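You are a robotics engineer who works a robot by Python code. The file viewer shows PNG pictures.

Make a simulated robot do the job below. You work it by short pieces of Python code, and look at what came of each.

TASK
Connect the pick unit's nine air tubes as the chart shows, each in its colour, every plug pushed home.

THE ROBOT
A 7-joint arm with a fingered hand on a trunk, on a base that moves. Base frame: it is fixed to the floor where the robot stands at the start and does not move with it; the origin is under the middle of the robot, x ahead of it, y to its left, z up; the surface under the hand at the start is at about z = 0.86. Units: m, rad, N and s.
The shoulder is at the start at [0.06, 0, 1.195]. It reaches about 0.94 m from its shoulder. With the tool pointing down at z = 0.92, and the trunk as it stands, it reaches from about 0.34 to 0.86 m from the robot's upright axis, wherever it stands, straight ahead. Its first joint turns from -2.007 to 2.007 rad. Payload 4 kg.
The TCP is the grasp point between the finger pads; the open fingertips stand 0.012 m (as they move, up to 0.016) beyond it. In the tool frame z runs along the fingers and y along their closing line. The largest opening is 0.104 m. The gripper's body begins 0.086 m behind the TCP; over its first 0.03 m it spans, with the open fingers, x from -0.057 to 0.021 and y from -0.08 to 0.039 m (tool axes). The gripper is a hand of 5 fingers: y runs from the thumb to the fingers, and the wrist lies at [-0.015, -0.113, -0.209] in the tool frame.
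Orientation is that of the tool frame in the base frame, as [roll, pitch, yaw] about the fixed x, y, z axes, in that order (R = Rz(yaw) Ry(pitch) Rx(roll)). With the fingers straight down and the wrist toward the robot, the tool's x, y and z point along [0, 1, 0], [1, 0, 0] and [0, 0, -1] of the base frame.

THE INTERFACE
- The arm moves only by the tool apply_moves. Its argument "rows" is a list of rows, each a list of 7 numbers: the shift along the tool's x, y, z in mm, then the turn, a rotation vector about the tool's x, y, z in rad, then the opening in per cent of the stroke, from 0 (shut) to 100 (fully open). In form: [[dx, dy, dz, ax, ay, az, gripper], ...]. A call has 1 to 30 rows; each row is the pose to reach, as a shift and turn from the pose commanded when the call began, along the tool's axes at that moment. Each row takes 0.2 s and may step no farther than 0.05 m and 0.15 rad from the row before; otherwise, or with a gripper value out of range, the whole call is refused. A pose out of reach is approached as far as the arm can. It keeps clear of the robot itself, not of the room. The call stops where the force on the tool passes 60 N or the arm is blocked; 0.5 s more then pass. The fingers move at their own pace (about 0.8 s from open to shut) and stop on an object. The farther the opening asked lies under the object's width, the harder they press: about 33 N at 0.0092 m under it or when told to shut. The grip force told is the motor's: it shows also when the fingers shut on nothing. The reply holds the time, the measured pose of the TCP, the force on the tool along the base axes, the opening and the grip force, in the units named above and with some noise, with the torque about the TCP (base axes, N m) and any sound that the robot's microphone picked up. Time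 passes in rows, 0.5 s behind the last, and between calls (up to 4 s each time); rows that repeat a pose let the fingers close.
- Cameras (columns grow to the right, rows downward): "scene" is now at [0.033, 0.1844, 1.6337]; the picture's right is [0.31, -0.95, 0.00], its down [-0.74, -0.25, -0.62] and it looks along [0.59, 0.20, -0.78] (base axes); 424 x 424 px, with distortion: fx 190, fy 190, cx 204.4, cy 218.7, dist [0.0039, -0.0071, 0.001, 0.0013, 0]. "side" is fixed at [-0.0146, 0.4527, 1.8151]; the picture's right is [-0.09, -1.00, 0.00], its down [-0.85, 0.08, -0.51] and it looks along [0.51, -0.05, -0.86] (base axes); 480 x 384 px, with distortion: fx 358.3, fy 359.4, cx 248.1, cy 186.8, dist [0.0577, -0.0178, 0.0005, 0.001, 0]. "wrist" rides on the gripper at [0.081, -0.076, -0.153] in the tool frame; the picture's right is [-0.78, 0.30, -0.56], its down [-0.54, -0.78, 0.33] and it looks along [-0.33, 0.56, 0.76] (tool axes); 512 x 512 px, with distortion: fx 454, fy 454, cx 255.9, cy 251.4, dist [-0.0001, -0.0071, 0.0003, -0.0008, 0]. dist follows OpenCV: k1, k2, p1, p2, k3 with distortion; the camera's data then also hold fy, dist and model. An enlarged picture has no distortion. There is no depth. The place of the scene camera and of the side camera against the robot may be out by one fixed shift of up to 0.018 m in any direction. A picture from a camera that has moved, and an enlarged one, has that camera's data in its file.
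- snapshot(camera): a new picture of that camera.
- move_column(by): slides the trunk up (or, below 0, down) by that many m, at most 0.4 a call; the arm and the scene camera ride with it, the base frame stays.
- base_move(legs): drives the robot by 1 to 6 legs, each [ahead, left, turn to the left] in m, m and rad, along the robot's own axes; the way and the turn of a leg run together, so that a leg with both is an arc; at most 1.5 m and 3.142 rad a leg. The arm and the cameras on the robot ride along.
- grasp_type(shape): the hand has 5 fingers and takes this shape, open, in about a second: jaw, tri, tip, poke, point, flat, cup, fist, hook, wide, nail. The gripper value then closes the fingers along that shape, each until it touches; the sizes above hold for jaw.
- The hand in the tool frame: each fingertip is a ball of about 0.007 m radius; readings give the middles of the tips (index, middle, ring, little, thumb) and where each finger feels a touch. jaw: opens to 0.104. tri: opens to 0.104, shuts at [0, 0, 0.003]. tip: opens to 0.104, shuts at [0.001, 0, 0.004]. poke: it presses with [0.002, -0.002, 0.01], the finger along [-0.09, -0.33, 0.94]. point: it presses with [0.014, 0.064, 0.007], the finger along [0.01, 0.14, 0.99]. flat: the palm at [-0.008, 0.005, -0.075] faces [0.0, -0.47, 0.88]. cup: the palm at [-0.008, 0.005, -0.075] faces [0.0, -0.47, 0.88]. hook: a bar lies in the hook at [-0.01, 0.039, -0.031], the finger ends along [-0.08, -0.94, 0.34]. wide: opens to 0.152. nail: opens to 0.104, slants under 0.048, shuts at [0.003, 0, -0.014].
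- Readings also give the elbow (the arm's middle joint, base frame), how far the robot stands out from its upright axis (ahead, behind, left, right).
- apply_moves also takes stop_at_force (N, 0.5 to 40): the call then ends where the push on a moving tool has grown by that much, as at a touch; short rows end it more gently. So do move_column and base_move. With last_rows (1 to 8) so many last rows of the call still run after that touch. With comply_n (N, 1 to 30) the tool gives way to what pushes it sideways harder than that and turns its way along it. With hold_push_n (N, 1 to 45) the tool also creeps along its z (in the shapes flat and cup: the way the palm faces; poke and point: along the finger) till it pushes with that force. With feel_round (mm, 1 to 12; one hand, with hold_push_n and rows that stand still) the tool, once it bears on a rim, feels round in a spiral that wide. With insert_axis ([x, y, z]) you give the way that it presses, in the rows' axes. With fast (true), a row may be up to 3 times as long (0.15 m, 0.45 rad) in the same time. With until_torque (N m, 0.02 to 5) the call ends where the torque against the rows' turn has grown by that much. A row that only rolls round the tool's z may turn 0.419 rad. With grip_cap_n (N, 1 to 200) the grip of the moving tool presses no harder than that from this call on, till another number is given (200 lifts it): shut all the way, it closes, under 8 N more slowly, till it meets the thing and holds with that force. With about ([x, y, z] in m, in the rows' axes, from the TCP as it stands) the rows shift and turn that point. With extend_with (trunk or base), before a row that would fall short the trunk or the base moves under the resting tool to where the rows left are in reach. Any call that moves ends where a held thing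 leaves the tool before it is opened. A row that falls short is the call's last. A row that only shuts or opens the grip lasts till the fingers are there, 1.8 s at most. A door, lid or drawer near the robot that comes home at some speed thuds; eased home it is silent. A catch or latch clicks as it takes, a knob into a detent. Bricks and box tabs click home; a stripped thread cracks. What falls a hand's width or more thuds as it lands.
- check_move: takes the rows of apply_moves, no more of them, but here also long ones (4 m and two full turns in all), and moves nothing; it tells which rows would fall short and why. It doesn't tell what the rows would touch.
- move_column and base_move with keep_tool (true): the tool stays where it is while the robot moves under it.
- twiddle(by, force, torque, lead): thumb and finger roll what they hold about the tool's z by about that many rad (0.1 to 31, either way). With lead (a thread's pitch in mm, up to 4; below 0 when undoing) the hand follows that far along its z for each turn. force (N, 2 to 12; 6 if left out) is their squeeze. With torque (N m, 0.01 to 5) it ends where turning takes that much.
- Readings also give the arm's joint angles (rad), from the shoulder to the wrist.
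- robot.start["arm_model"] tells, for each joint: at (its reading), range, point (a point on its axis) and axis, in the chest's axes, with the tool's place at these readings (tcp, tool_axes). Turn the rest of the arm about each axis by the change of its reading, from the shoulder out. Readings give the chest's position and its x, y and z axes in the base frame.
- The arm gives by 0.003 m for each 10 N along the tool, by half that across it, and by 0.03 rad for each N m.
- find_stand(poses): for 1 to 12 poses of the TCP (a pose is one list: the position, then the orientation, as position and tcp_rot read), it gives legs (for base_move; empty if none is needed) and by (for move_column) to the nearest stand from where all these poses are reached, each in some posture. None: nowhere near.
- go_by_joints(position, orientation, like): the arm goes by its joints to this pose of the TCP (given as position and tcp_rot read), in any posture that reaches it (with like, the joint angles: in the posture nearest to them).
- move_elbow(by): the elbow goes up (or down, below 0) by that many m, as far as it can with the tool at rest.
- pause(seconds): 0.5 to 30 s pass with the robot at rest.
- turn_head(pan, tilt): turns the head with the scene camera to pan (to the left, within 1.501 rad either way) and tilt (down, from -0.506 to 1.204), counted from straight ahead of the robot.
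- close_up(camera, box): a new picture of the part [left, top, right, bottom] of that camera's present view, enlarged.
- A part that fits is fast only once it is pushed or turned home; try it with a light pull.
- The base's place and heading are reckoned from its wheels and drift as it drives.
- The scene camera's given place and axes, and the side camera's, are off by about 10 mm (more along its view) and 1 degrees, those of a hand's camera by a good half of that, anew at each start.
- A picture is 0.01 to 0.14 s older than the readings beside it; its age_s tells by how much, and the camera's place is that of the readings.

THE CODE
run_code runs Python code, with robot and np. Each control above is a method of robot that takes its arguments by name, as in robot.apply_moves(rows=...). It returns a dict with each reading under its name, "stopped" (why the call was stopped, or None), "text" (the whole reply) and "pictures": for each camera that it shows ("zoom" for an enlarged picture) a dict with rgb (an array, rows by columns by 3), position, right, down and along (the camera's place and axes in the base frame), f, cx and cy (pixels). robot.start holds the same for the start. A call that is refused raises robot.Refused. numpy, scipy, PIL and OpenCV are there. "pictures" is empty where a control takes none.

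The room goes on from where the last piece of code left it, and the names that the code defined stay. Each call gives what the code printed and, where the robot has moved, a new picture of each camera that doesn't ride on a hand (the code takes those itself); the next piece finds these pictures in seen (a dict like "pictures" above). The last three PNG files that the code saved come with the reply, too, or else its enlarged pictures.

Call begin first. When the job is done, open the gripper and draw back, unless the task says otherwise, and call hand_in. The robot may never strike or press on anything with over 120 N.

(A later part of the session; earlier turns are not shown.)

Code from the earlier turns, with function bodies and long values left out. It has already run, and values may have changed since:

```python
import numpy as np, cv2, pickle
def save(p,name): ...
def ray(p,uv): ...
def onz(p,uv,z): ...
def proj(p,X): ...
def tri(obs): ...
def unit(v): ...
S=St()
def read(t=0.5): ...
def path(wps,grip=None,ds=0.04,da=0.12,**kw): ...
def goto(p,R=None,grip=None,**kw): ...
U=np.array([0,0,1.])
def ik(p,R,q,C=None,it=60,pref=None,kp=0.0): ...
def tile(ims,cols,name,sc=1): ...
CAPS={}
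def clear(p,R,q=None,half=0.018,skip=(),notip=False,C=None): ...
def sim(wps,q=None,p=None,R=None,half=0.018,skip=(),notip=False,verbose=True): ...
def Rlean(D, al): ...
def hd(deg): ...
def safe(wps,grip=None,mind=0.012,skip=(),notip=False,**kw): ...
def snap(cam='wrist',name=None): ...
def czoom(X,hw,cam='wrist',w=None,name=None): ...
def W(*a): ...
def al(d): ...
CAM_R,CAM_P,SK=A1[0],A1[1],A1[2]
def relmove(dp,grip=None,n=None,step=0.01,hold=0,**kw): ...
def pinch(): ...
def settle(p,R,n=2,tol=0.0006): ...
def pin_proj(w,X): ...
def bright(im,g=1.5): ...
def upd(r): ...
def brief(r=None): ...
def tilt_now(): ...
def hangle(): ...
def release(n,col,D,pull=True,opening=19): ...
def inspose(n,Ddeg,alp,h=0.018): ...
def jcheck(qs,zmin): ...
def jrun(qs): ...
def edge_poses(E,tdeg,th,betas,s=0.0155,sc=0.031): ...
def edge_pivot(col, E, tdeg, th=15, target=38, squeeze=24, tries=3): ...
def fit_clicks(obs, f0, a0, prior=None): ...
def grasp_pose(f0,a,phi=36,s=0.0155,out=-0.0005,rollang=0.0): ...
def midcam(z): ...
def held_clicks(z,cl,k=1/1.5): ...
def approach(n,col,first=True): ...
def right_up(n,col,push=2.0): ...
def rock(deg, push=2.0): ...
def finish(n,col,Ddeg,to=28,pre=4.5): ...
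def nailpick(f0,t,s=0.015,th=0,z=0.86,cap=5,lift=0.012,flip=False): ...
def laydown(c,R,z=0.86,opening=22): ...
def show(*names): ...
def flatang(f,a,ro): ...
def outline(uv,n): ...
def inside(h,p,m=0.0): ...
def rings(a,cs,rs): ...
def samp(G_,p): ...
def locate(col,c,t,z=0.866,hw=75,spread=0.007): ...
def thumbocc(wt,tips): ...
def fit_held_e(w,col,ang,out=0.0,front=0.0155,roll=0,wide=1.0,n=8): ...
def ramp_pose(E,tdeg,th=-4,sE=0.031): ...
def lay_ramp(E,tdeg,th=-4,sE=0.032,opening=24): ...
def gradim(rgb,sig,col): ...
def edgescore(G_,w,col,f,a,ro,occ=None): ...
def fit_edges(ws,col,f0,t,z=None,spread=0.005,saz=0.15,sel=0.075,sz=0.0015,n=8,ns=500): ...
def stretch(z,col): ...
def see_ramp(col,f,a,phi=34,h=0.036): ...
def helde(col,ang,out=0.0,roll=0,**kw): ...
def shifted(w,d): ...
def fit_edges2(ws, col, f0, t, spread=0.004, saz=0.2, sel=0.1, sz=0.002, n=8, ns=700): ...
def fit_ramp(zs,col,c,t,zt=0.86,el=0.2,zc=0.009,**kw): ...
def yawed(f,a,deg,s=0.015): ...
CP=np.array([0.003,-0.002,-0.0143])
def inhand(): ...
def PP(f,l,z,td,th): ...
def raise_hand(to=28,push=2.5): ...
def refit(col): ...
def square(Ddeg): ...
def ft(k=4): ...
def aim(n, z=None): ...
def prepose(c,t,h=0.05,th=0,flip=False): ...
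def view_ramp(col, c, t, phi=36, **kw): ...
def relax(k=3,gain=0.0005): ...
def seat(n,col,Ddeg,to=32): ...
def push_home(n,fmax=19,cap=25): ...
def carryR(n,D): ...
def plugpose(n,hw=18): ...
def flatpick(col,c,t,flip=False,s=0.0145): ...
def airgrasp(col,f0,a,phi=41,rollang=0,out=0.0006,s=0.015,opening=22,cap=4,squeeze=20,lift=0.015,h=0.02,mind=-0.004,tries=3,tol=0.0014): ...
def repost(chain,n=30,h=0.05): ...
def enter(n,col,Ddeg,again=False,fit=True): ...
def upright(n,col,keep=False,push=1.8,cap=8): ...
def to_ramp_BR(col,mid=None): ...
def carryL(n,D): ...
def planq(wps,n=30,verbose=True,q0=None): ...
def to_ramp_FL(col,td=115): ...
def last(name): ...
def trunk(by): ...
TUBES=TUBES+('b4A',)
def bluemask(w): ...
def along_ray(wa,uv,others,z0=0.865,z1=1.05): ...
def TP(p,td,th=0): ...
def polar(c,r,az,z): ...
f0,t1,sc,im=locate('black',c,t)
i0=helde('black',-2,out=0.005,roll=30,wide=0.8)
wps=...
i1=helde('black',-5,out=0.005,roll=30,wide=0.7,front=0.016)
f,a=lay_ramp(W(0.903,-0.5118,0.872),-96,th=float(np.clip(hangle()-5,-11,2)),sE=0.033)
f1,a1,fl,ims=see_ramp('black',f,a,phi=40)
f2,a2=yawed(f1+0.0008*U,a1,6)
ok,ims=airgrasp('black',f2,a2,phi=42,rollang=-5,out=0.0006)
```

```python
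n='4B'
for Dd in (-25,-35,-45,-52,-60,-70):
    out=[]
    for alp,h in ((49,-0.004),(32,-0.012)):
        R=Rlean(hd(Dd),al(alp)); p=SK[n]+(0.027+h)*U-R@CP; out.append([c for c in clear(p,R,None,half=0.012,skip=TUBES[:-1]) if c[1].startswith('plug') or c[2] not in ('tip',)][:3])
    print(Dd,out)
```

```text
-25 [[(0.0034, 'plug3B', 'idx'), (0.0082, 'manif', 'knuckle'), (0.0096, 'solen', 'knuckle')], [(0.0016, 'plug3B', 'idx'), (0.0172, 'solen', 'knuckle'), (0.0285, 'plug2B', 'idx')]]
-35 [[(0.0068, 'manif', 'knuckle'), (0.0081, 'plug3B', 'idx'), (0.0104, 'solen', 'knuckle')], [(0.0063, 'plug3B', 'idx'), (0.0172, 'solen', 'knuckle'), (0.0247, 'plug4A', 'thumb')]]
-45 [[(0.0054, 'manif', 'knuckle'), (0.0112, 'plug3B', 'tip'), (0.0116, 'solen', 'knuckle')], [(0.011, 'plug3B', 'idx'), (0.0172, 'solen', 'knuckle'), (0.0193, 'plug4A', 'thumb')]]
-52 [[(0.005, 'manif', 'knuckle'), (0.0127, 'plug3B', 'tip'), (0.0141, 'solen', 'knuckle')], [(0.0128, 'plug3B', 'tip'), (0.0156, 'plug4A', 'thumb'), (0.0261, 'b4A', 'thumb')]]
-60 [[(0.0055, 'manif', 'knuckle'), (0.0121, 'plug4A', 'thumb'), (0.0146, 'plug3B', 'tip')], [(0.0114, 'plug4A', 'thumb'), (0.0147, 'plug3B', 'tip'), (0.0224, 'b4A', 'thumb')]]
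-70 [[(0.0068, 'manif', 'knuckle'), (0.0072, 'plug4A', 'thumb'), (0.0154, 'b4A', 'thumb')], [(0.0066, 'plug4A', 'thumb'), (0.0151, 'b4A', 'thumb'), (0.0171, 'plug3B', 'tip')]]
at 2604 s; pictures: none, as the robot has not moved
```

```python
D=-50
p1,R1=inspose(n,D,49,0.018)
w1=[PP(0.895,-0.53,0.95,-95,22),PP(0.84,-0.42,1.04,-85,0),PP(0.80,-0.29,1.06,-65,-30),(W(p1[0]+0.01,p1[1]-0.03,1.01),R1)]
w2=[(p1+0.015*hd(-65)+0.015*U,R1),(p1,R1)]
sim(w1+w2,skip=TUBES[:-1])
safe(w1+w2,mind=0.002,ds=0.015,stop_at_force=2.5,skip=TUBES); brief()
i0=refit('black'); print(tilt_now())
tile([i0,bright(czoom(W(0.88,-0.15,0.93),65,'side'),1.3),bright(czoom(W(0.9,-0.1,0.92),42,'scene'),1.3)],3,'a.png')
```

```text
sim err 0.0000 margin 0.39 q [ 0.4   1.38 -0.4   1.41 -1.95 -1.52  1.29] [(0.0154, 'plug3B', 'tip'), (0.0178, 'b4A', 'thumb'), (0.0211, 'plug4A', 'thumb'), (0.0247, 'manif', 'knuckle')]
t 2626.2 p [ 0.7788 -0.18    0.9476] F [-0.  -0.4 -0.5] w 0.007 gf 9.1 tips [2.9, 9.0, -14.4, 2.8, -14.8, -14.6] i[2, 4, -11] t[0, -7, -11]
held: angle 37.3 yaw -0.8 out 0.5 y 0.8 front 13.9 roll -4 score 0.53 tip [-17.3  -1.5   1.8]
[ 1.7384 -3.3311]
at 2626 s; pictures: scene, side, a.png
```

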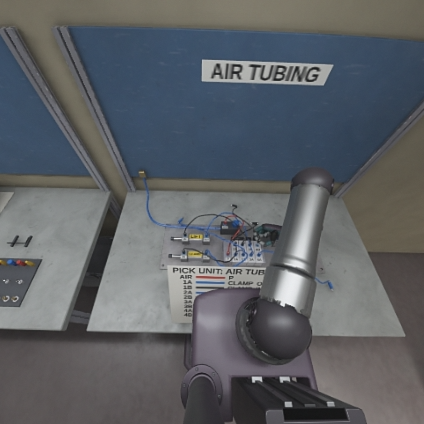

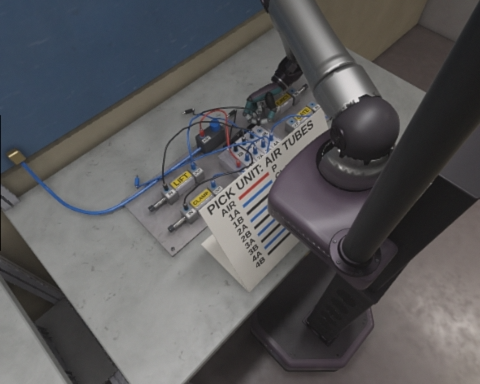

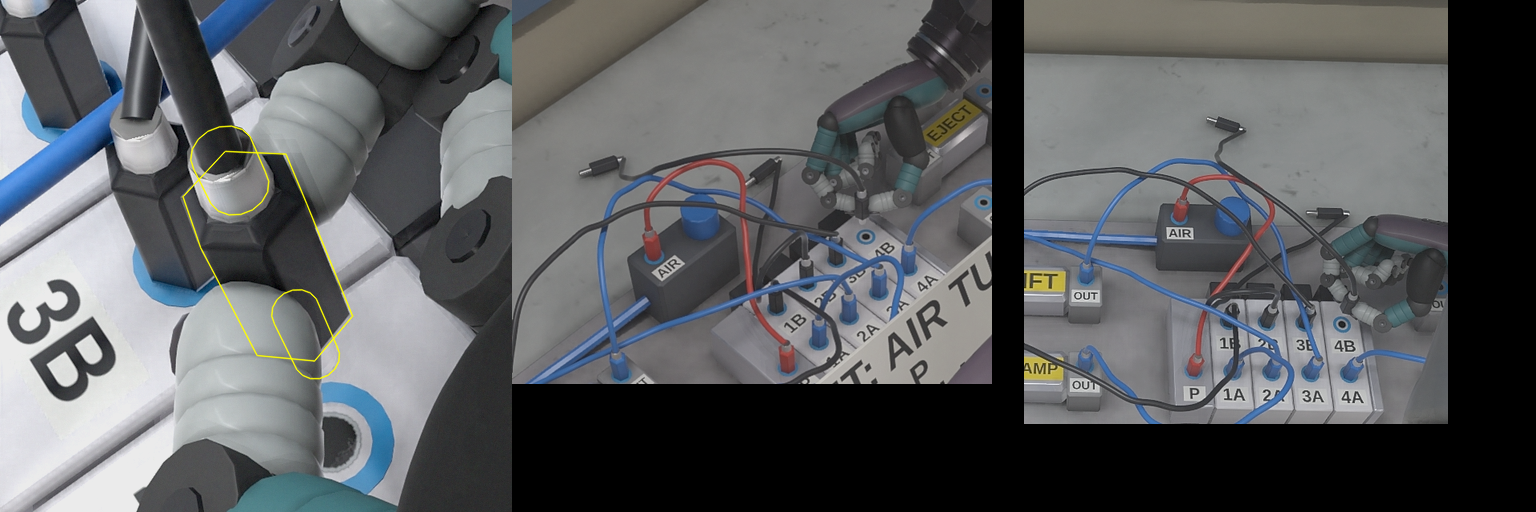

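```python
ok,ims=enter(n,'black',D,fit=False); brief()
if ok:
    ok2,ims2=upright(n,'black'); print(ok2); d=pinch()-SK[n]; print('pinch rel', np.round(d*1000,1),'alongD',round(d@hd(D)*1000,1),'alongY',round(d@hd(D+90)*1000,1))
    tile(ims[-1:]+plugpose(n),3,'a.png')
else: tile(ims,len(ims),'a.png')
```

```text
hole off [0.4 0.5] score 0.58 tip->hole [ -2.8  -2.  -19.2] tilt [ 1.7 -3.3]
  hole off [-0.4 -0.3] score 0.47 tip->hole [ 0.8  2.  -6.1] tilt [ 1.8 -3.3]
  hole off [-0.2  0.6] score 0.46 tip->hole [ 0.   0.4 -4.4] tilt [ 1.7 -3.3]
STOPPED stopped in row 8: touch
t 2630.2 p [ 0.776  -0.1828  0.9257] F [-0.3  0.6  0.2] w 0.0069 gf 10.6 tips [4.1, 8.9, -13.9, 3.0, -12.4, -14.7] i[2, 4, -12] t[3, -8, -13]
  hole off [0.4 2.1] score 0.33 tip->hole [ 0.1 -0.3  2.2] tilt [ 1.7 -3.3]
  hole off [0.6 2.1] score 0.33 tip->hole [ 0.2 -0.3  2.2] tilt [ 1.7 -3.3]
entered
t 2630.2 p [ 0.776  -0.1828  0.9257] F [-0.3  0.6  0.2] w 0.0069 gf 10.6 tips [4.1, 8.9, -13.9, 3.0, -12.4, -14.7] i[2, 4, -12] t[3, -8, -13]
STOPPED stopped in row 7: touch
t 2633.9 p [ 0.7782 -0.1849  0.9236] F [2.2 0.6 0.5] w 0.0071 gf 8.3 tips [2.3, 9.9, -12.9, 3.0, -13.3, -14.4] i[2, 3, -11] t[2, -9, -13]
  hole off [-0.4  0.8] score 0.17 tip->hole [-0.7 -0.3  5.1] tilt [0.7 0.7]
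True
pinch rel [ 0.7 -0.7 20.7] alongD 1.0 alongY 0.1
at 2634 s; pictures: scene, side, a.png
```

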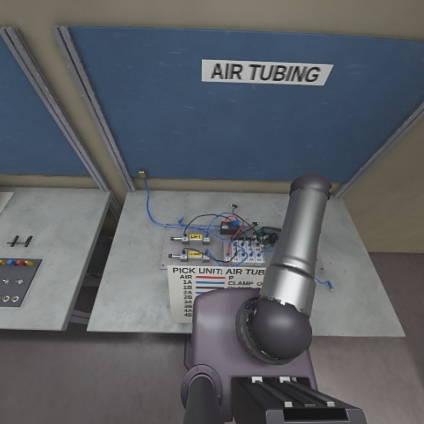

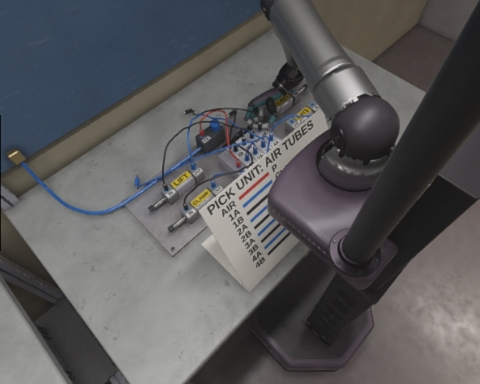

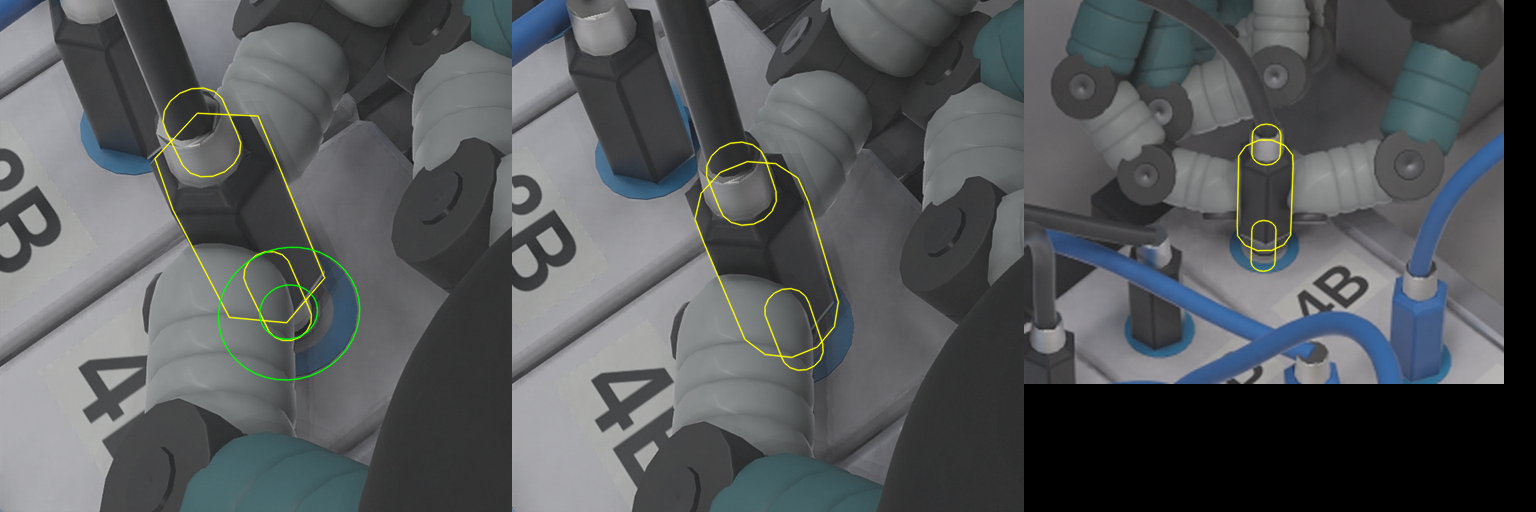

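```python
def prel():
    d=pinch()-SK[n]; print('pinch rel', np.round(d*1000,1),'alongD',round(d@hd(D)*1000,1),'alongY',round(d@hd(D+90)*1000,1))
raise_hand(35,push=2.0); brief(); relax(2); brief(); prel()
tile(plugpose(n),2,'a.png')
```

```text
t 2635.7 p [ 0.7794 -0.187   0.9221] F [0.6 2.3 1. ] w 0.0072 gf 7.9 tips [4.2, 10.2, -13.4, 3.0, -12.7, -15.2] i[1, 4, -10] t[2, -8, -14]
t 2638.4 p [ 0.778  -0.1846  0.9222] F [0.2 0.8 2.5] w 0.0072 gf 8.0 tips [4.2, 10.2, -13.4, 3.0, -12.7, -15.2] i[1, 4, -10] t[4, -8, -14]
pinch rel [-1.2  2.4 22.1] alongD -2.6 alongY 0.6
at 2638 s; pictures: scene, side, a.png
```

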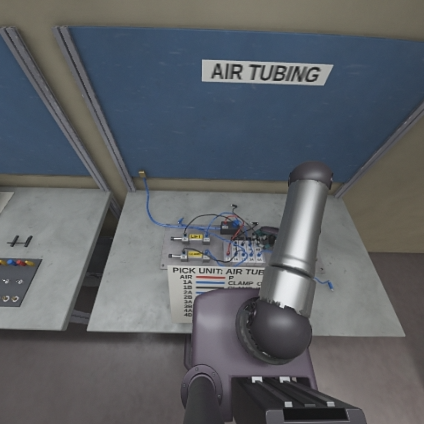

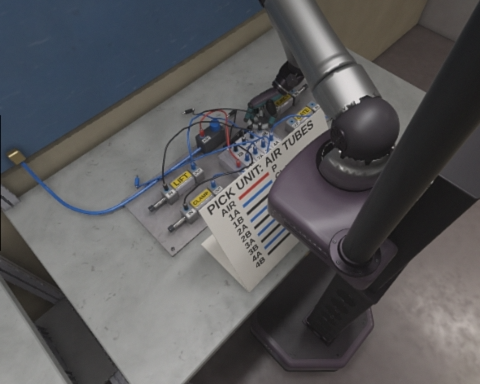

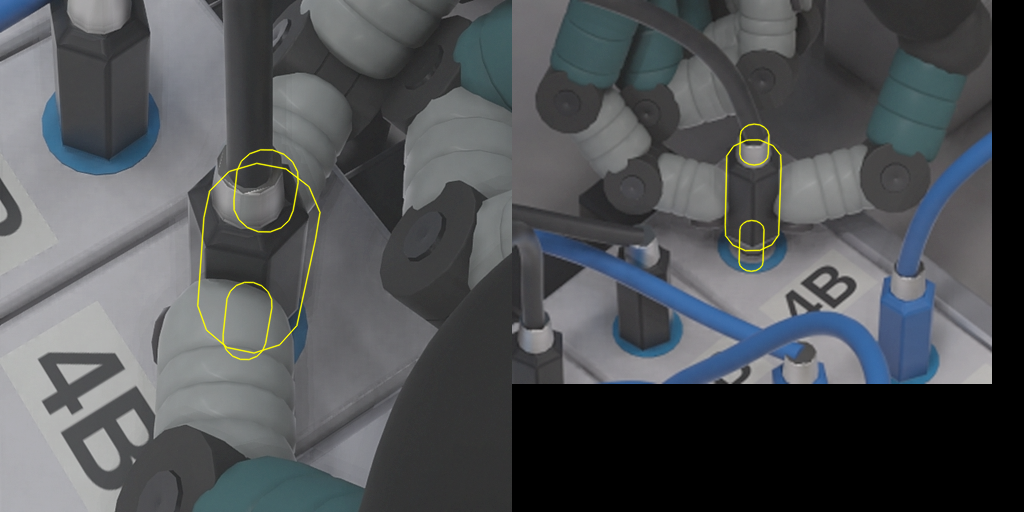

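```python
relmove(0.0018*hd(D)-0.0003*hd(D+90),n=2,hold=1); brief(); prel()
ok=push_home(n,fmax=17); brief()
tile(plugpose(n),2,'a.png')
```

```text
t 2639.6 p [ 0.7792 -0.1865  0.9218] F [0.4 1.7 2.4] w 0.0073 gf 5.3 tips [2.5, 9.4, -12.9, 3.0, -13.9, -15.1] i[1, 4, -11] t[2, -8, -14]
pinch rel [-0.5 -0.5 20.9] alongD 0.1 alongY -0.7
>> heard: snap
push [(19.8, 3.6), (19.6, 3.0), (18.9, 6.8), (17.8, 9.1), (18.4, 11.4), (16.8, 13.2), (16.1, 9.7), (12.0, 10.8), (12.1, 14.5)] snap
t 2649.4 p [ 0.7795 -0.1866  0.9113] F [-3.2 -0.7 14.5] w 0.0075 gf 25.4 tips [3.9, 8.7, -15.2, 4.5, -13.7, -14.8] i[0, 3, -11] t[2, -9, -10]
at 2649 s; pictures: scene, side, a.png
```

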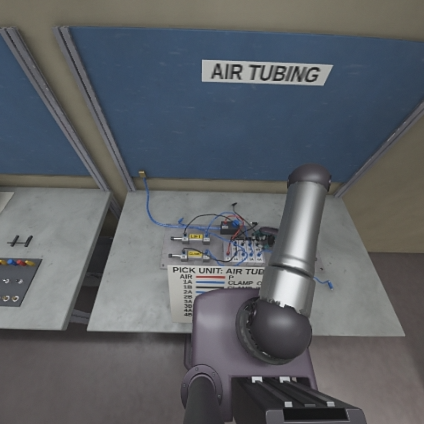

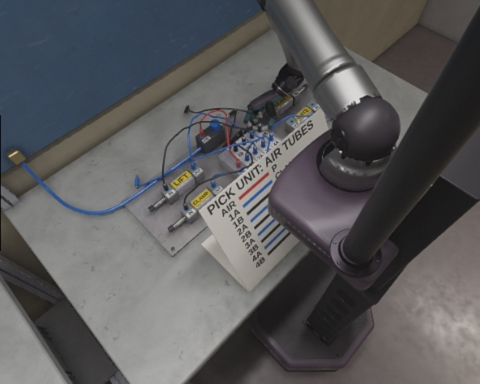

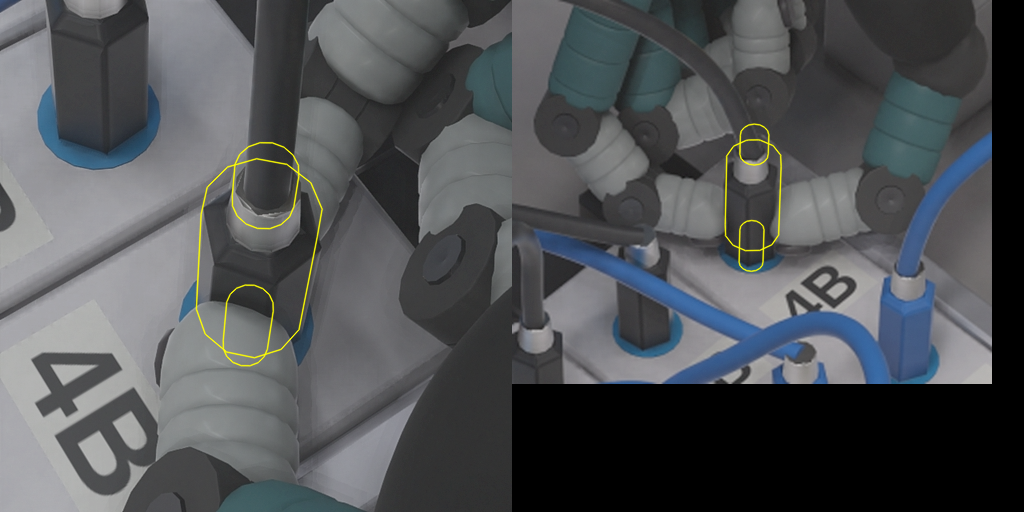

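```python
release(n,'black',hd(-52))
safe([(S.p+0.05*U+0.06*hd(-55),S.R)],mind=-0.004,skip=TUBES); brief()
CAPS['k4B']=[(W(0.7816,-0.192,0.95),W(0.80,-0.18,1.0),0.003),(W(0.80,-0.18,1.0),W(0.90,-0.13,1.0),0.003),(W(0.90,-0.13,1.0),W(1.03,-0.09,0.875),0.003)]
TUBES=TUBES+('k4B',)
wps=[(W(0.90,-0.33,1.10),S.R),PP(1.0,-0.25,1.05,-70,-10),PP(1.04,-0.14,0.99,-70,-10)]
safe(wps,mind=0.01)
wA=snap('wrist')
tile([bright(czoom(SK['3B']+0.02*U,30,'side'),1.4),bright(czoom(W(0.97,-0.12,0.9),45,'side'),1.3),bright(wA['rgb'],1.2)],3,'a.png'); print(S.q)
```

```text
pull -2.9 N, rose 1.0 mm
t 2662.8 p [ 0.8371 -0.2611  1.0325] F [-0.8  0.2 -0.1] w 0.02 gf 0.0 tips [3.2, 17.8, -13.0, 3.5, -19.0, -14.3] 
[ 0.021  1.21  -0.433  1.293 -1.564 -0.775  1.477]
at 2666 s; pictures: scene, side, a.png
```

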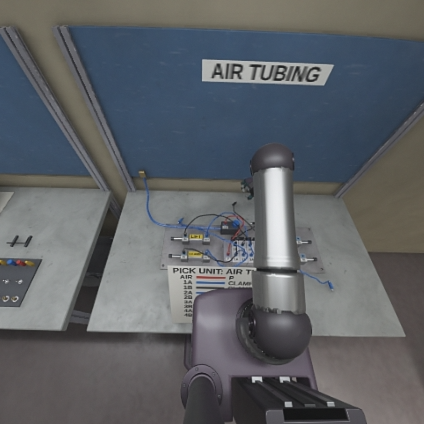

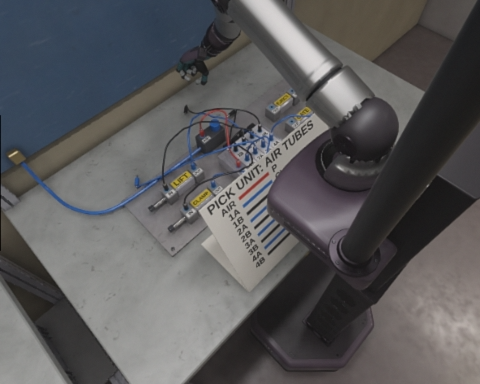

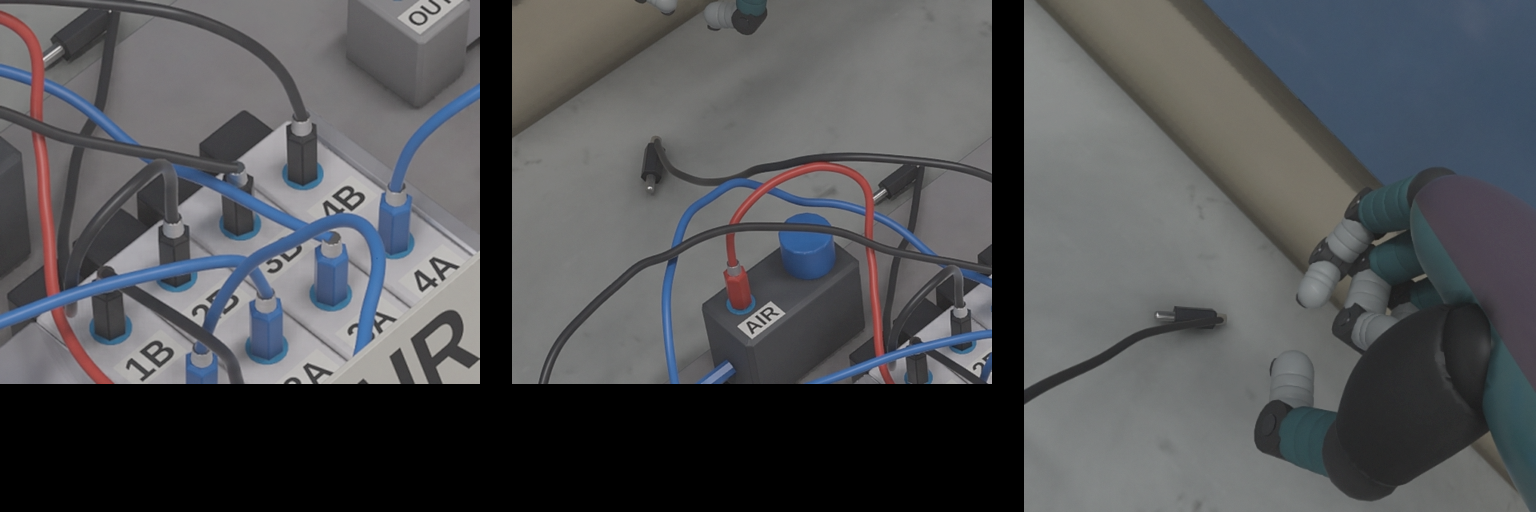

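```python
def darkmask(w,th=62):
    r=w['rgb'].astype(int); return (r.max(-1)<th)&((r[...,2]-r[...,0])<25)
def along_ray2(wa,uv,others,mask,z0=0.865,z1=1.05):
    ms=[mask(w) for w in others]; zz=[]
    for z in np.arange(z0,z1,0.0005):
        X=onz(wa,uv,z); ok=True
        for w,m in zip(others,ms):
            u,v=proj(w,X)[0]; ok&=bool(0<=u<m.shape[1]-1 and 0<=v<m.shape[0]-1 and m[int(round(v)),int(round(u))])
        if ok: zz.append(z)
    zz=np.array(zz)
    if not len(zz): return []
    return [(np.round(onz(wa,uv,g.mean()),4).tolist(),round(float(g[-1]-g[0]),4)) for g in np.split(zz,np.where(np.diff(zz)>0.002)[0]+1)]
zs_=czoom(W(1.0,-0.1,0.9),30,'side'); m=darkmask(wA)
for u in (125,105,85,65,45,25,5):
    vs=np.where(m[320:410,u])[0]+320
    if len(vs): print(u,vs.mean(),along_ray2(wA,(u,vs.mean()),[zs_],darkmask))
print('plug',onz(wA,(170,317),0.866),onz(wA,(133,315),0.866),onz(wA,(198,320),0.866))
tile([bright(zs_,1.3),np.dstack([darkmask(zs_)*255]*3).astype(np.uint8)],2,'a.png')
```

```text
125 332.0 [([1.0261, -0.0989, 0.8932], 0.0155)]
105 340.5 [([1.0127, -0.096, 0.903], 0.007)]
85 353.5 [([0.9999, -0.0949, 0.9095], 0.007)]
65 364.0 [([0.9889, -0.0931, 0.9167], 0.0065)]
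45 373.5 [([0.9875, -0.0851, 0.8707], 0.0095), ([0.9792, -0.0914, 0.9247], 0.0065)]
25 382.5 [([0.9764, -0.0835, 0.8835], 0.009), ([0.9706, -0.0898, 0.932], 0.006)]
5 393.5 [([0.9661, -0.0829, 0.8947], 0.0085), ([0.9625, -0.0889, 0.939], 0.006)]
plug [ 1.062  -0.1092  0.866 ] [ 1.0458 -0.0925  0.866 ] [ 1.0744 -0.1233  0.866 ]
at 2666 s; pictures: a.png
```

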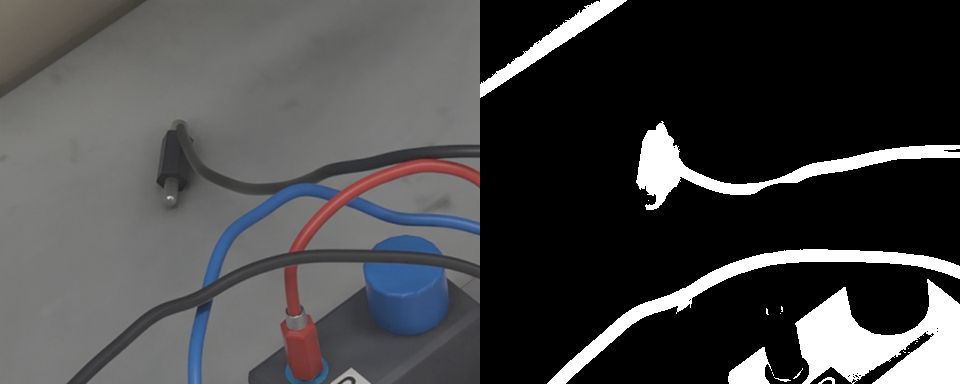

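```python
B4=SK['4B']; G0=W(1.017,-0.097,0.90); td=-12
chain=[TP(G0+0.05*U,td),TP(G0,td),TP(G0+0.08*U,td),TP(polar(B4,0.255,10,1.02),-12),TP(polar(B4,0.26,-20,1.02),-25),TP(polar(B4,0.29,-55,0.99),-55),TP(polar(B4,0.315,-55,0.96),-55,28),TP(polar(B4,0.27,-55,0.90),-55,28),PP(0.985,-0.483,0.87,-55,0)]
sim(chain,skip=TUBES)
safe([TP(G0+0.085*U,td)],mind=0.005,skip=TUBES)
upd(robot.grasp_type(shape='jaw')); S.g=100
relmove(0*U,grip=24,n=1,hold=2,grip_cap_n=10)
goto(*TP(G0+0.05*U,td),ds=0.02); settle(*TP(G0+0.05*U,td))
goto(*TP(G0+0.002*U,td),ds=0.005,stop_at_force=2.5); brief()
z=czoom(G0,90); im=bright(z,1.3).copy()
for X in (G0,S.p): 
    u,v=pin_proj(z,X[None])[0]; cv2.circle(im,(int(u),int(v)),4,(255,255,0),1)
tile([im,bright(czoom(G0,25,'side'),1.3)],2,'a.png')
```

```text
sim err 0.1219 margin 0.00 q [ 0.88  2.04 -0.65  0.03 -1.89 -1.22  1.64] [(-0.0409, 'carriage', 'upper'), (0.002, 'table', 'tip'), (0.0136, 'chart', 'upper'), (0.0142, 'plate', 'thumb')]
t 2675.8 p [ 1.0145 -0.0971  0.9026] F [-0.1  0.1 -0.2] w 0.0234 gf 0.1 tips [6.1, 20.6, 3.7, -0.1, -19.6, 3.1]
at 2676 s; pictures: scene, side, a.png
```

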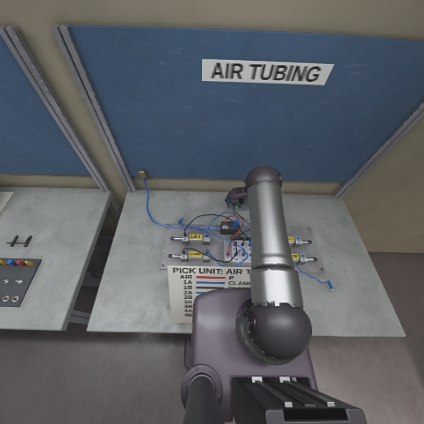

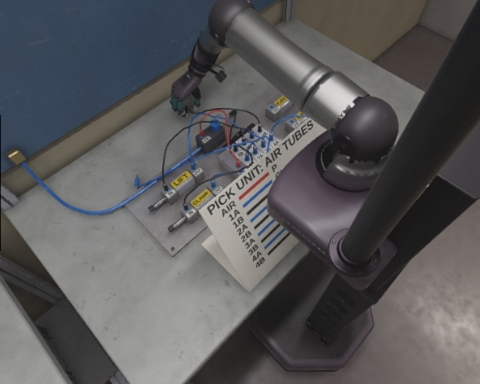

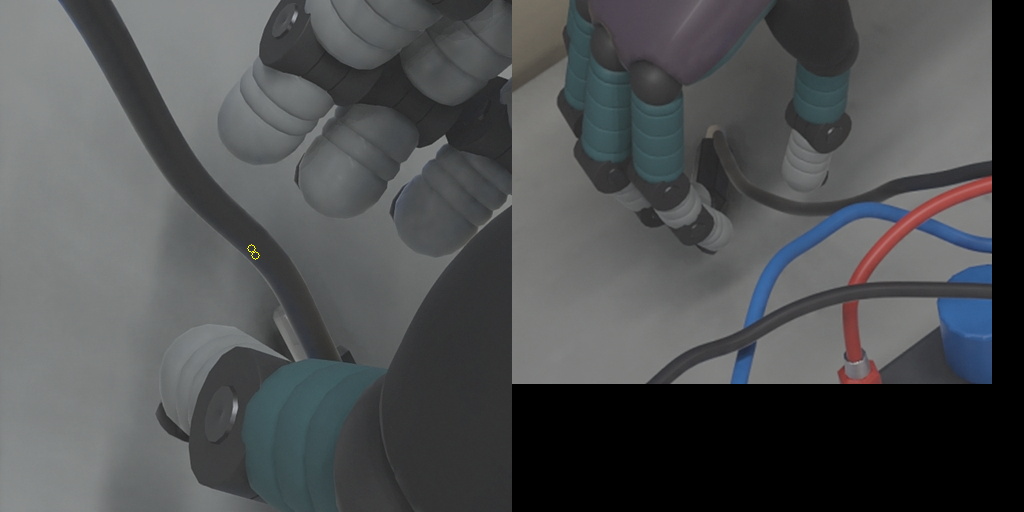

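```python
qref=np.array([0.5,1.6,-0.7,0.8,-1.4,-0.9,1.4])
for az in (-10,-20,-30,-40,-50,-60):
    cc=polar(B4,0.35,az,0.868); row=[]
    for tt in (30,0,-30,-60,-90,-120,-150):
        p,R=PP(cc[0],cc[1],0.868,tt,0); q,e=ik(p,R,qref,it=80)
        cl=[c for c in clear(p,R,q,skip=TUBES) if c[1] not in('table',)][0]
        row.append('%d:%s'%(tt,'--' if e>0.001 else '%.2f/%.0f%s'%(q[3],cl[0]*1000,cl[1][:2])))
    print(az,np.round(cc[:2],3),row)
```

```text
-10 [ 1.126 -0.253] ['30:--', '0:--', '-30:--', '-60:--', '-90:0.65/-14wa', '-120:--', '-150:0.48/-18wa']
-20 [ 1.11  -0.312] ['30:--', '0:--', '-30:--', '-60:--', '-90:0.59/2wa', '-120:0.72/6wa', '-150:--']
-30 [ 1.085 -0.367] ['30:--', '0:--', '-30:--', '-60:--', '-90:0.58/21ca', '-120:0.75/26ca', '-150:--']
-40 [ 1.05  -0.417] ['30:--', '0:--', '-30:--', '-60:--', '-90:0.61/22ca', '-120:0.81/30ca', '-150:--']
-50 [ 1.007 -0.46 ] ['30:--', '0:--', '-30:--', '-60:--', '-90:0.68/24ca', '-120:0.90/34ca', '-150:--']
-60 [ 0.957 -0.495] ['30:--', '0:--', '-30:--', '-60:--', '-90:0.78/-6pl', '-120:1.00/-5pl', '-150:1.01/6pl']
at 2676 s; pictures: none, as the robot has not moved
```

```python
relmove(-0.003*U,step=0.002,stop_at_force=2.5)
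relmove(0*U,grip=0,n=1,hold=6,grip_cap_n=10); brief()
relmove(0.07*U,step=0.01,stop_at_force=2.5); brief()
wps=[TP(polar(B4,0.255,18,1.02),-15),TP(polar(B4,0.255,-10,1.03),-40),TP(polar(B4,0.265,-40,1.03),-65),TP(W(0.885,-0.475,1.0),-82,12)]
sim(wps,skip=TUBES)
safe(wps,mind=0.005,ds=0.015,da=0.08,stop_at_force=2.5,skip=TUBES); brief(); read()
w=snap('wrist'); zs_=czoom(W(0.89,-0.53,0.92),22,'side')
tile([bright(w['rgb'],1.2),bright(zs_,1.4)],2,'a.png')
```

```text
t 2678.9 p [ 1.0154 -0.0957  0.9024] F [ 0.  -0.   0.2] w 0.0001 gf 10.2 tips [7.2, 3.3, 3.6, -0.8, -7.4, 3.9] 
t 2682.2 p [ 1.0153 -0.0984  0.9691] F [ 0.   0.  -0.7] w 0.0001 gf 10.0 tips [7.2, 3.3, 3.6, -1.4, -7.4, 3.2] 
sim err 0.0000 margin 0.78 q [ 0.47  1.13 -0.56  1.46 -1.39 -0.77  0.87] [(0.0587, 'carriage', 'upper'), (0.0707, 'wall', 'palm'), (0.1067, 'rodE', 'thumb'), (0.1098, 'EJECT_IN', 'thumb')]
t 2702.0 p [ 0.8841 -0.476   0.9988] F [ 0.3  0.4 -0.1] w 0.0001 gf 9.6 tips [7.2, 3.3, 3.6, -1.4, -7.4, 3.2]
at 2703 s; pictures: scene, side, a.png
```

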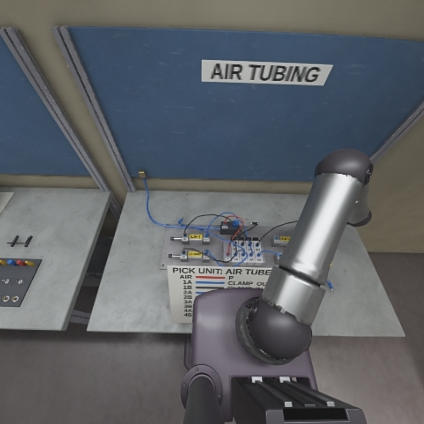

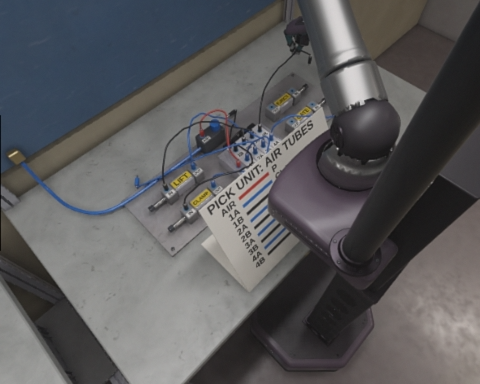

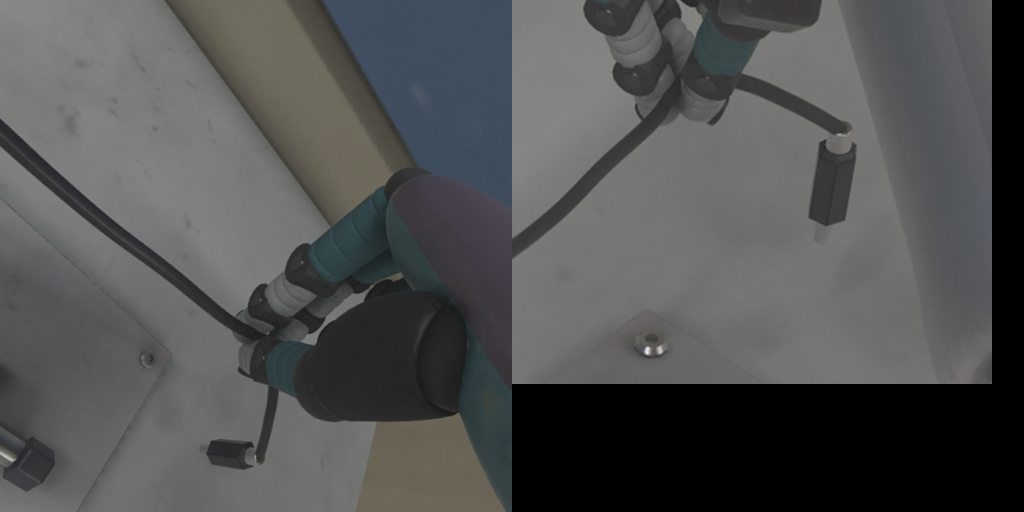

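```python
Xf,e1=tri([(w,(259,459)),(zs_,(329,130))]); Xt,e2=tri([(w,(200,447)),(zs_,(310,243))]); print(Xf,e1,Xt,e2,np.linalg.norm(Xf-Xt)); print(S.p, np.linalg.norm(Xf-S.p))
Xc,e3=tri([(w,(147,358)),(zs_,(139,341))]); print('screw',Xc,e3)
```

```text
[ 0.8605 -0.5325  0.96  ] [np.float64(0.39824230059933485), np.float64(0.6174115691261206)] [ 0.8631 -0.5349  0.9109] [np.float64(1.590366457497435), np.float64(2.654047629042729)] 0.04927040684603359
[ 0.8841 -0.476   0.9987] 0.07242471986044723
screw [ 0.8973 -0.4939  0.8746] [np.float64(0.19630594766077542), np.float64(0.34923287647124224)]
at 2703 s; pictures: none, as the robot has not moved
```

```python
wps=[TP(W(0.905,-0.478,0.955),-62,26)]
sim(wps,skip=TUBES); safe(wps,mind=0.005,ds=0.01,da=0.06,stop_at_force=2.5,skip=TUBES); brief(); read()
w=snap('wrist'); zs_=czoom(W(0.90,-0.53,0.90),22,'side')
tile([bright(w['rgb'],1.2),bright(zs_,1.4)],2,'a.png')
```

```text
sim err 0.0000 margin 1.16 q [ 0.5   1.26 -0.51  1.4  -1.21 -0.84  0.3 ] [(0.0615, 'carriage', 'upper'), (0.0676, 'rodE', 'thumb'), (0.0874, 'EJECT_IN', 'thumb'), (0.0902, 'plate', 'tip')]
t 2705.3 p [ 0.9063 -0.4761  0.955 ] F [ 0.4 -0.   0. ] w 0.0001 gf 9.9 tips [7.2, 3.3, 3.6, -1.4, -7.4, 3.2]
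at 2706 s; pictures: scene, side, a.png
```

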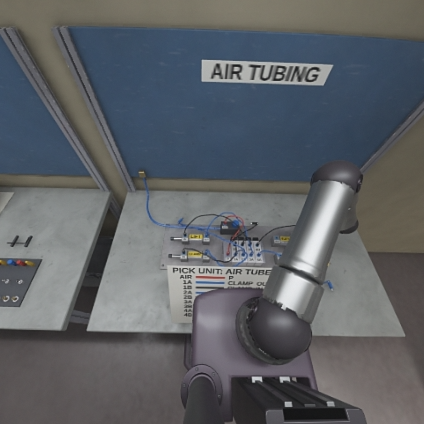

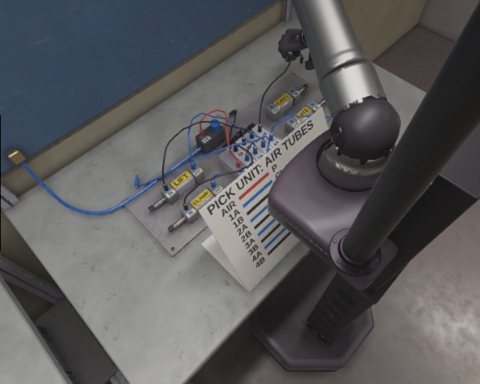

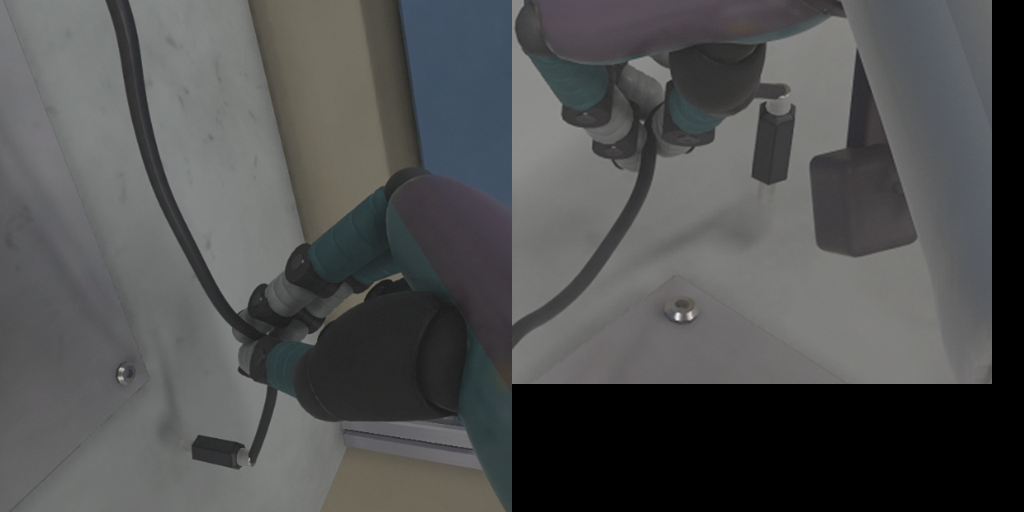

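```python
Xf,e1=tri([(w,(250,460)),(zs_,(268,93))]); Xt,e2=tri([(w,(182,445)),(zs_,(254,199))]); print(Xf,e1,Xt,e2,np.linalg.norm(Xf-Xt))
Xc,e3=tri([(w,(147,377)),(zs_,(165,275))]); print('corner',Xc,e3)
tip=W(Xt[0],Xt[1],Xf[2]-0.0465)
tgt=W(0.909,-0.553,0.8595); d=tgt-tip; print(d)
relmove(d*[1,1,0],step=0.004,stop_at_force=2.5); relmove(d*[0,0,1],step=0.004,stop_at_force=2.5); brief()
inw=hd(97); p0=S.p.copy()
wps=[(p0+0.046*np.sin(a_)*inw-0.046*(1-np.cos(a_))*U,S.R) for a_ in np.radians([20,40,58])]
path(wps,ds=0.005,stop_at_force=2.5); brief(); read()
w=snap('wrist'); zs_=czoom(W(0.90,-0.52,0.88),16,'side')
tile([bright(w['rgb'],1.2),bright(zs_,1.4)],2,'a.png')
```

```text
[ 0.9033 -0.543   0.9308] [np.float64(0.18274570608518387), np.float64(0.24923366583413156)] [ 0.8987 -0.5374  0.8933] [np.float64(0.8716767490436006), np.float64(1.3849749674359464)] 0.038140200638399145
corner [ 0.909  -0.5055  0.874 ] [np.float64(0.2826081217870843), np.float64(0.43633526618705476)]
[ 0.0103 -0.0156 -0.0248]
t 2709.5 p [ 0.9158 -0.493   0.9304] F [-0.4  0.5  0. ] w 0.0001 gf 10.0 tips [7.2, 3.3, 3.6, -1.4, -7.4, 3.2] 
t 2712.1 p [ 0.911  -0.4543  0.9092] F [0.5 0.7 0.2] w 0.0001 gf 10.3 tips [7.2, 3.3, 3.6, -1.4, -7.4, 3.2]
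at 2713 s; pictures: scene, side, a.png
```

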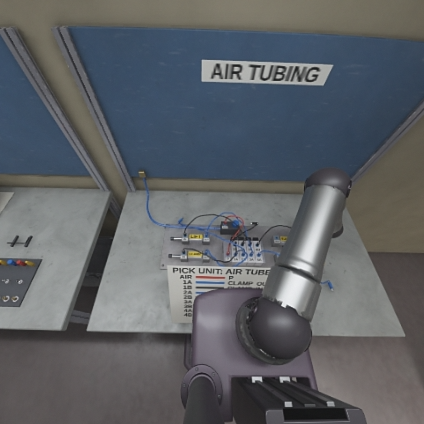

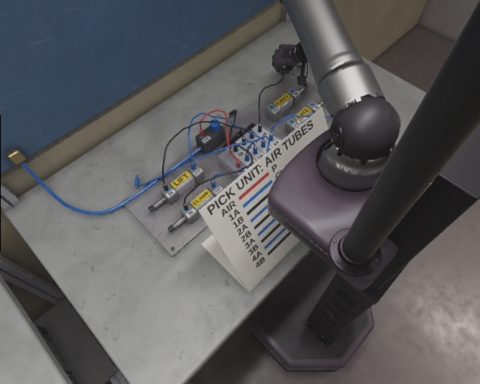

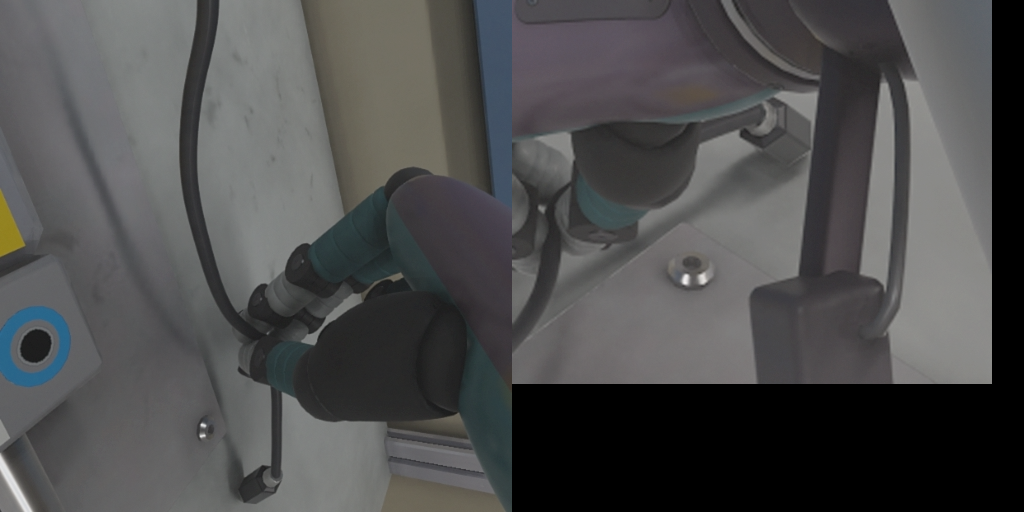

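```python
Xf,e1=tri([(w,(274,476)),(zs_,(244,120))]); Xb,e2=tri([(w,(251,492)),(zs_,(283,150))]); Xc,e3=tri([(w,(224,437)),(zs_,(174,222))]); Xs,e4=tri([(w,(208,429)),(zs_,(179,264))])
print('ferrule',Xf,e1,'front',Xb,e2,'corner',Xc,e3,'screw',Xs,e4)
z=czoom(Xf,60); save(stretch(z,'black'),'a.png')
```

```text
ferrule [ 0.9068 -0.528   0.8935] [np.float64(1.2875183405384676), np.float64(2.219553146337985)] front [ 0.9028 -0.5393  0.8794] [np.float64(0.8882570250780268), np.float64(1.542487496752523)] corner [ 0.9198 -0.5229  0.8573] [np.float64(2.762064482659255), np.float64(5.605014496840922)] screw [ 0.9042 -0.504   0.8647] [np.float64(0.19423815914502843), np.float64(0.3738703147619941)]
at 2713 s; pictures: a.png
```

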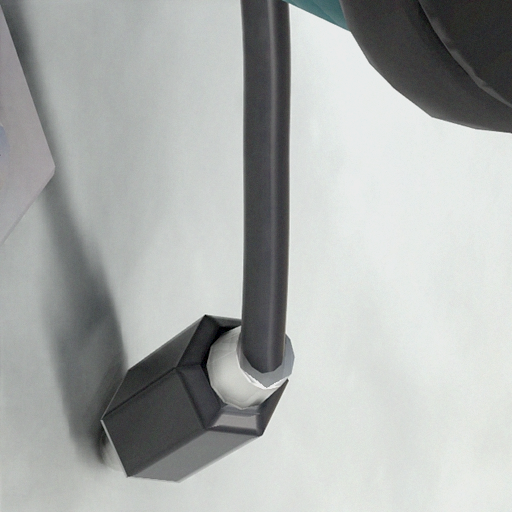

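```python
T=onz(z,(116,447),0.862); o,dv=ray(z,(265,360)); ss=np.arange(0.15,0.35,0.0002); dd=np.linalg.norm(o+ss[:,None]*dv-T,axis=1); k=np.where(dd<0.0462)[0]
for kk in (k[0],k[-1]):
    X=o+ss[kk]*dv; a_=unit(T-X); print('ferrule',X,'az',np.degrees(np.arctan2(a_[1],a_[0])),'el',np.degrees(np.arcsin(a_[2])),'dist pinch',np.linalg.norm(X-S.p))
print('tip',T,'corner',onz(z,(55,167),0.867))
```

```text
ferrule [ 0.9057 -0.5269  0.8955] az -76.90863662193148 el -46.6780010389774 dist pinch 0.07445711471200595
ferrule [ 0.9508 -0.5835  0.8579] az 145.7153899196212 el 5.164952046360469 dist pinch 0.14498275400868949
tip [ 0.9129 -0.5576  0.862 ] corner [ 0.9137 -0.5128  0.867 ]
at 2713 s; pictures: none, as the robot has not moved
```

```python
relmove(W(-0.002,0.012,-0.009),step=0.004,stop_at_force=2.5); relmove(W(-0.001,0.006,-0.009),step=0.004,stop_at_force=2.5); brief(); read()
z=czoom(W(0.905,-0.52,0.872),50); save(stretch(z,'black'),'a.png')
print([np.round(pin_proj(z,X[None])[0]) for X in (W(0.903,-0.5088,0.8725),W(0.9148,-0.5118,0.868))])
```

```text
t 2715.4 p [ 0.9086 -0.4352  0.8914] F [-0.3 -0.8 -0.7] w 0.0001 gf 9.8 tips [7.2, 3.3, 3.6, -1.4, -7.4, 3.2] 
[array([221., 323.]), array([244., 242.])]
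at 2716 s; pictures: scene, side, a.png
```

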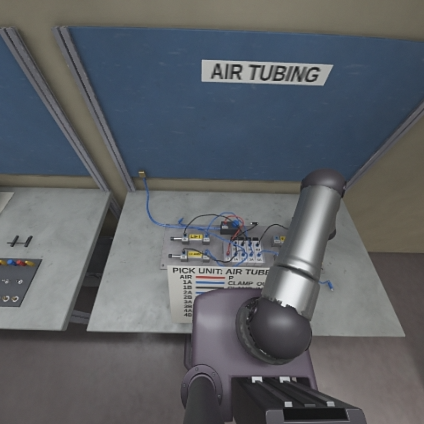

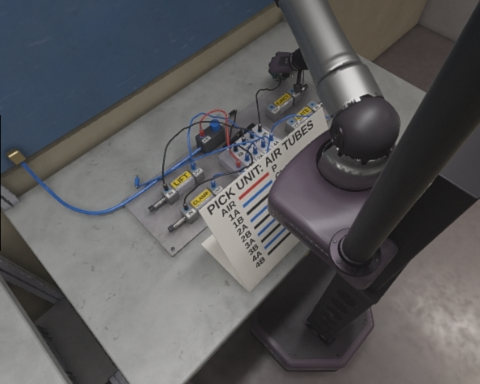

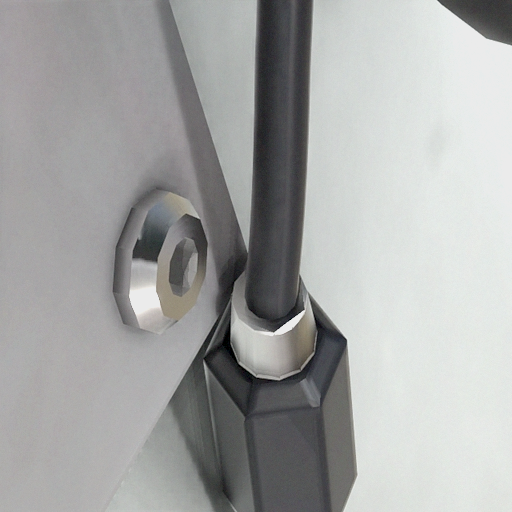

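```python
relmove(W(-0.001,0.0005,-0.005),step=0.001,stop_at_force=2.0); brief(); read()
z=czoom(W(0.905,-0.52,0.872),50); save(stretch(z,'black'),'a.png')
print([np.round(pin_proj(z,X[None])[0]) for X in (W(0.903,-0.5088,0.8725),W(0.9148,-0.5118,0.868))])
```

```text
t 2717.5 p [ 0.9065 -0.4347  0.8867] F [ 0.8  0.1 -0.3] w 0.0001 gf 9.5 tips [7.2, 3.3, 3.6, -1.4, -7.4, 3.2] 
[array([223., 304.]), array([242., 225.])]
at 2718 s; pictures: scene, side, a.png
```

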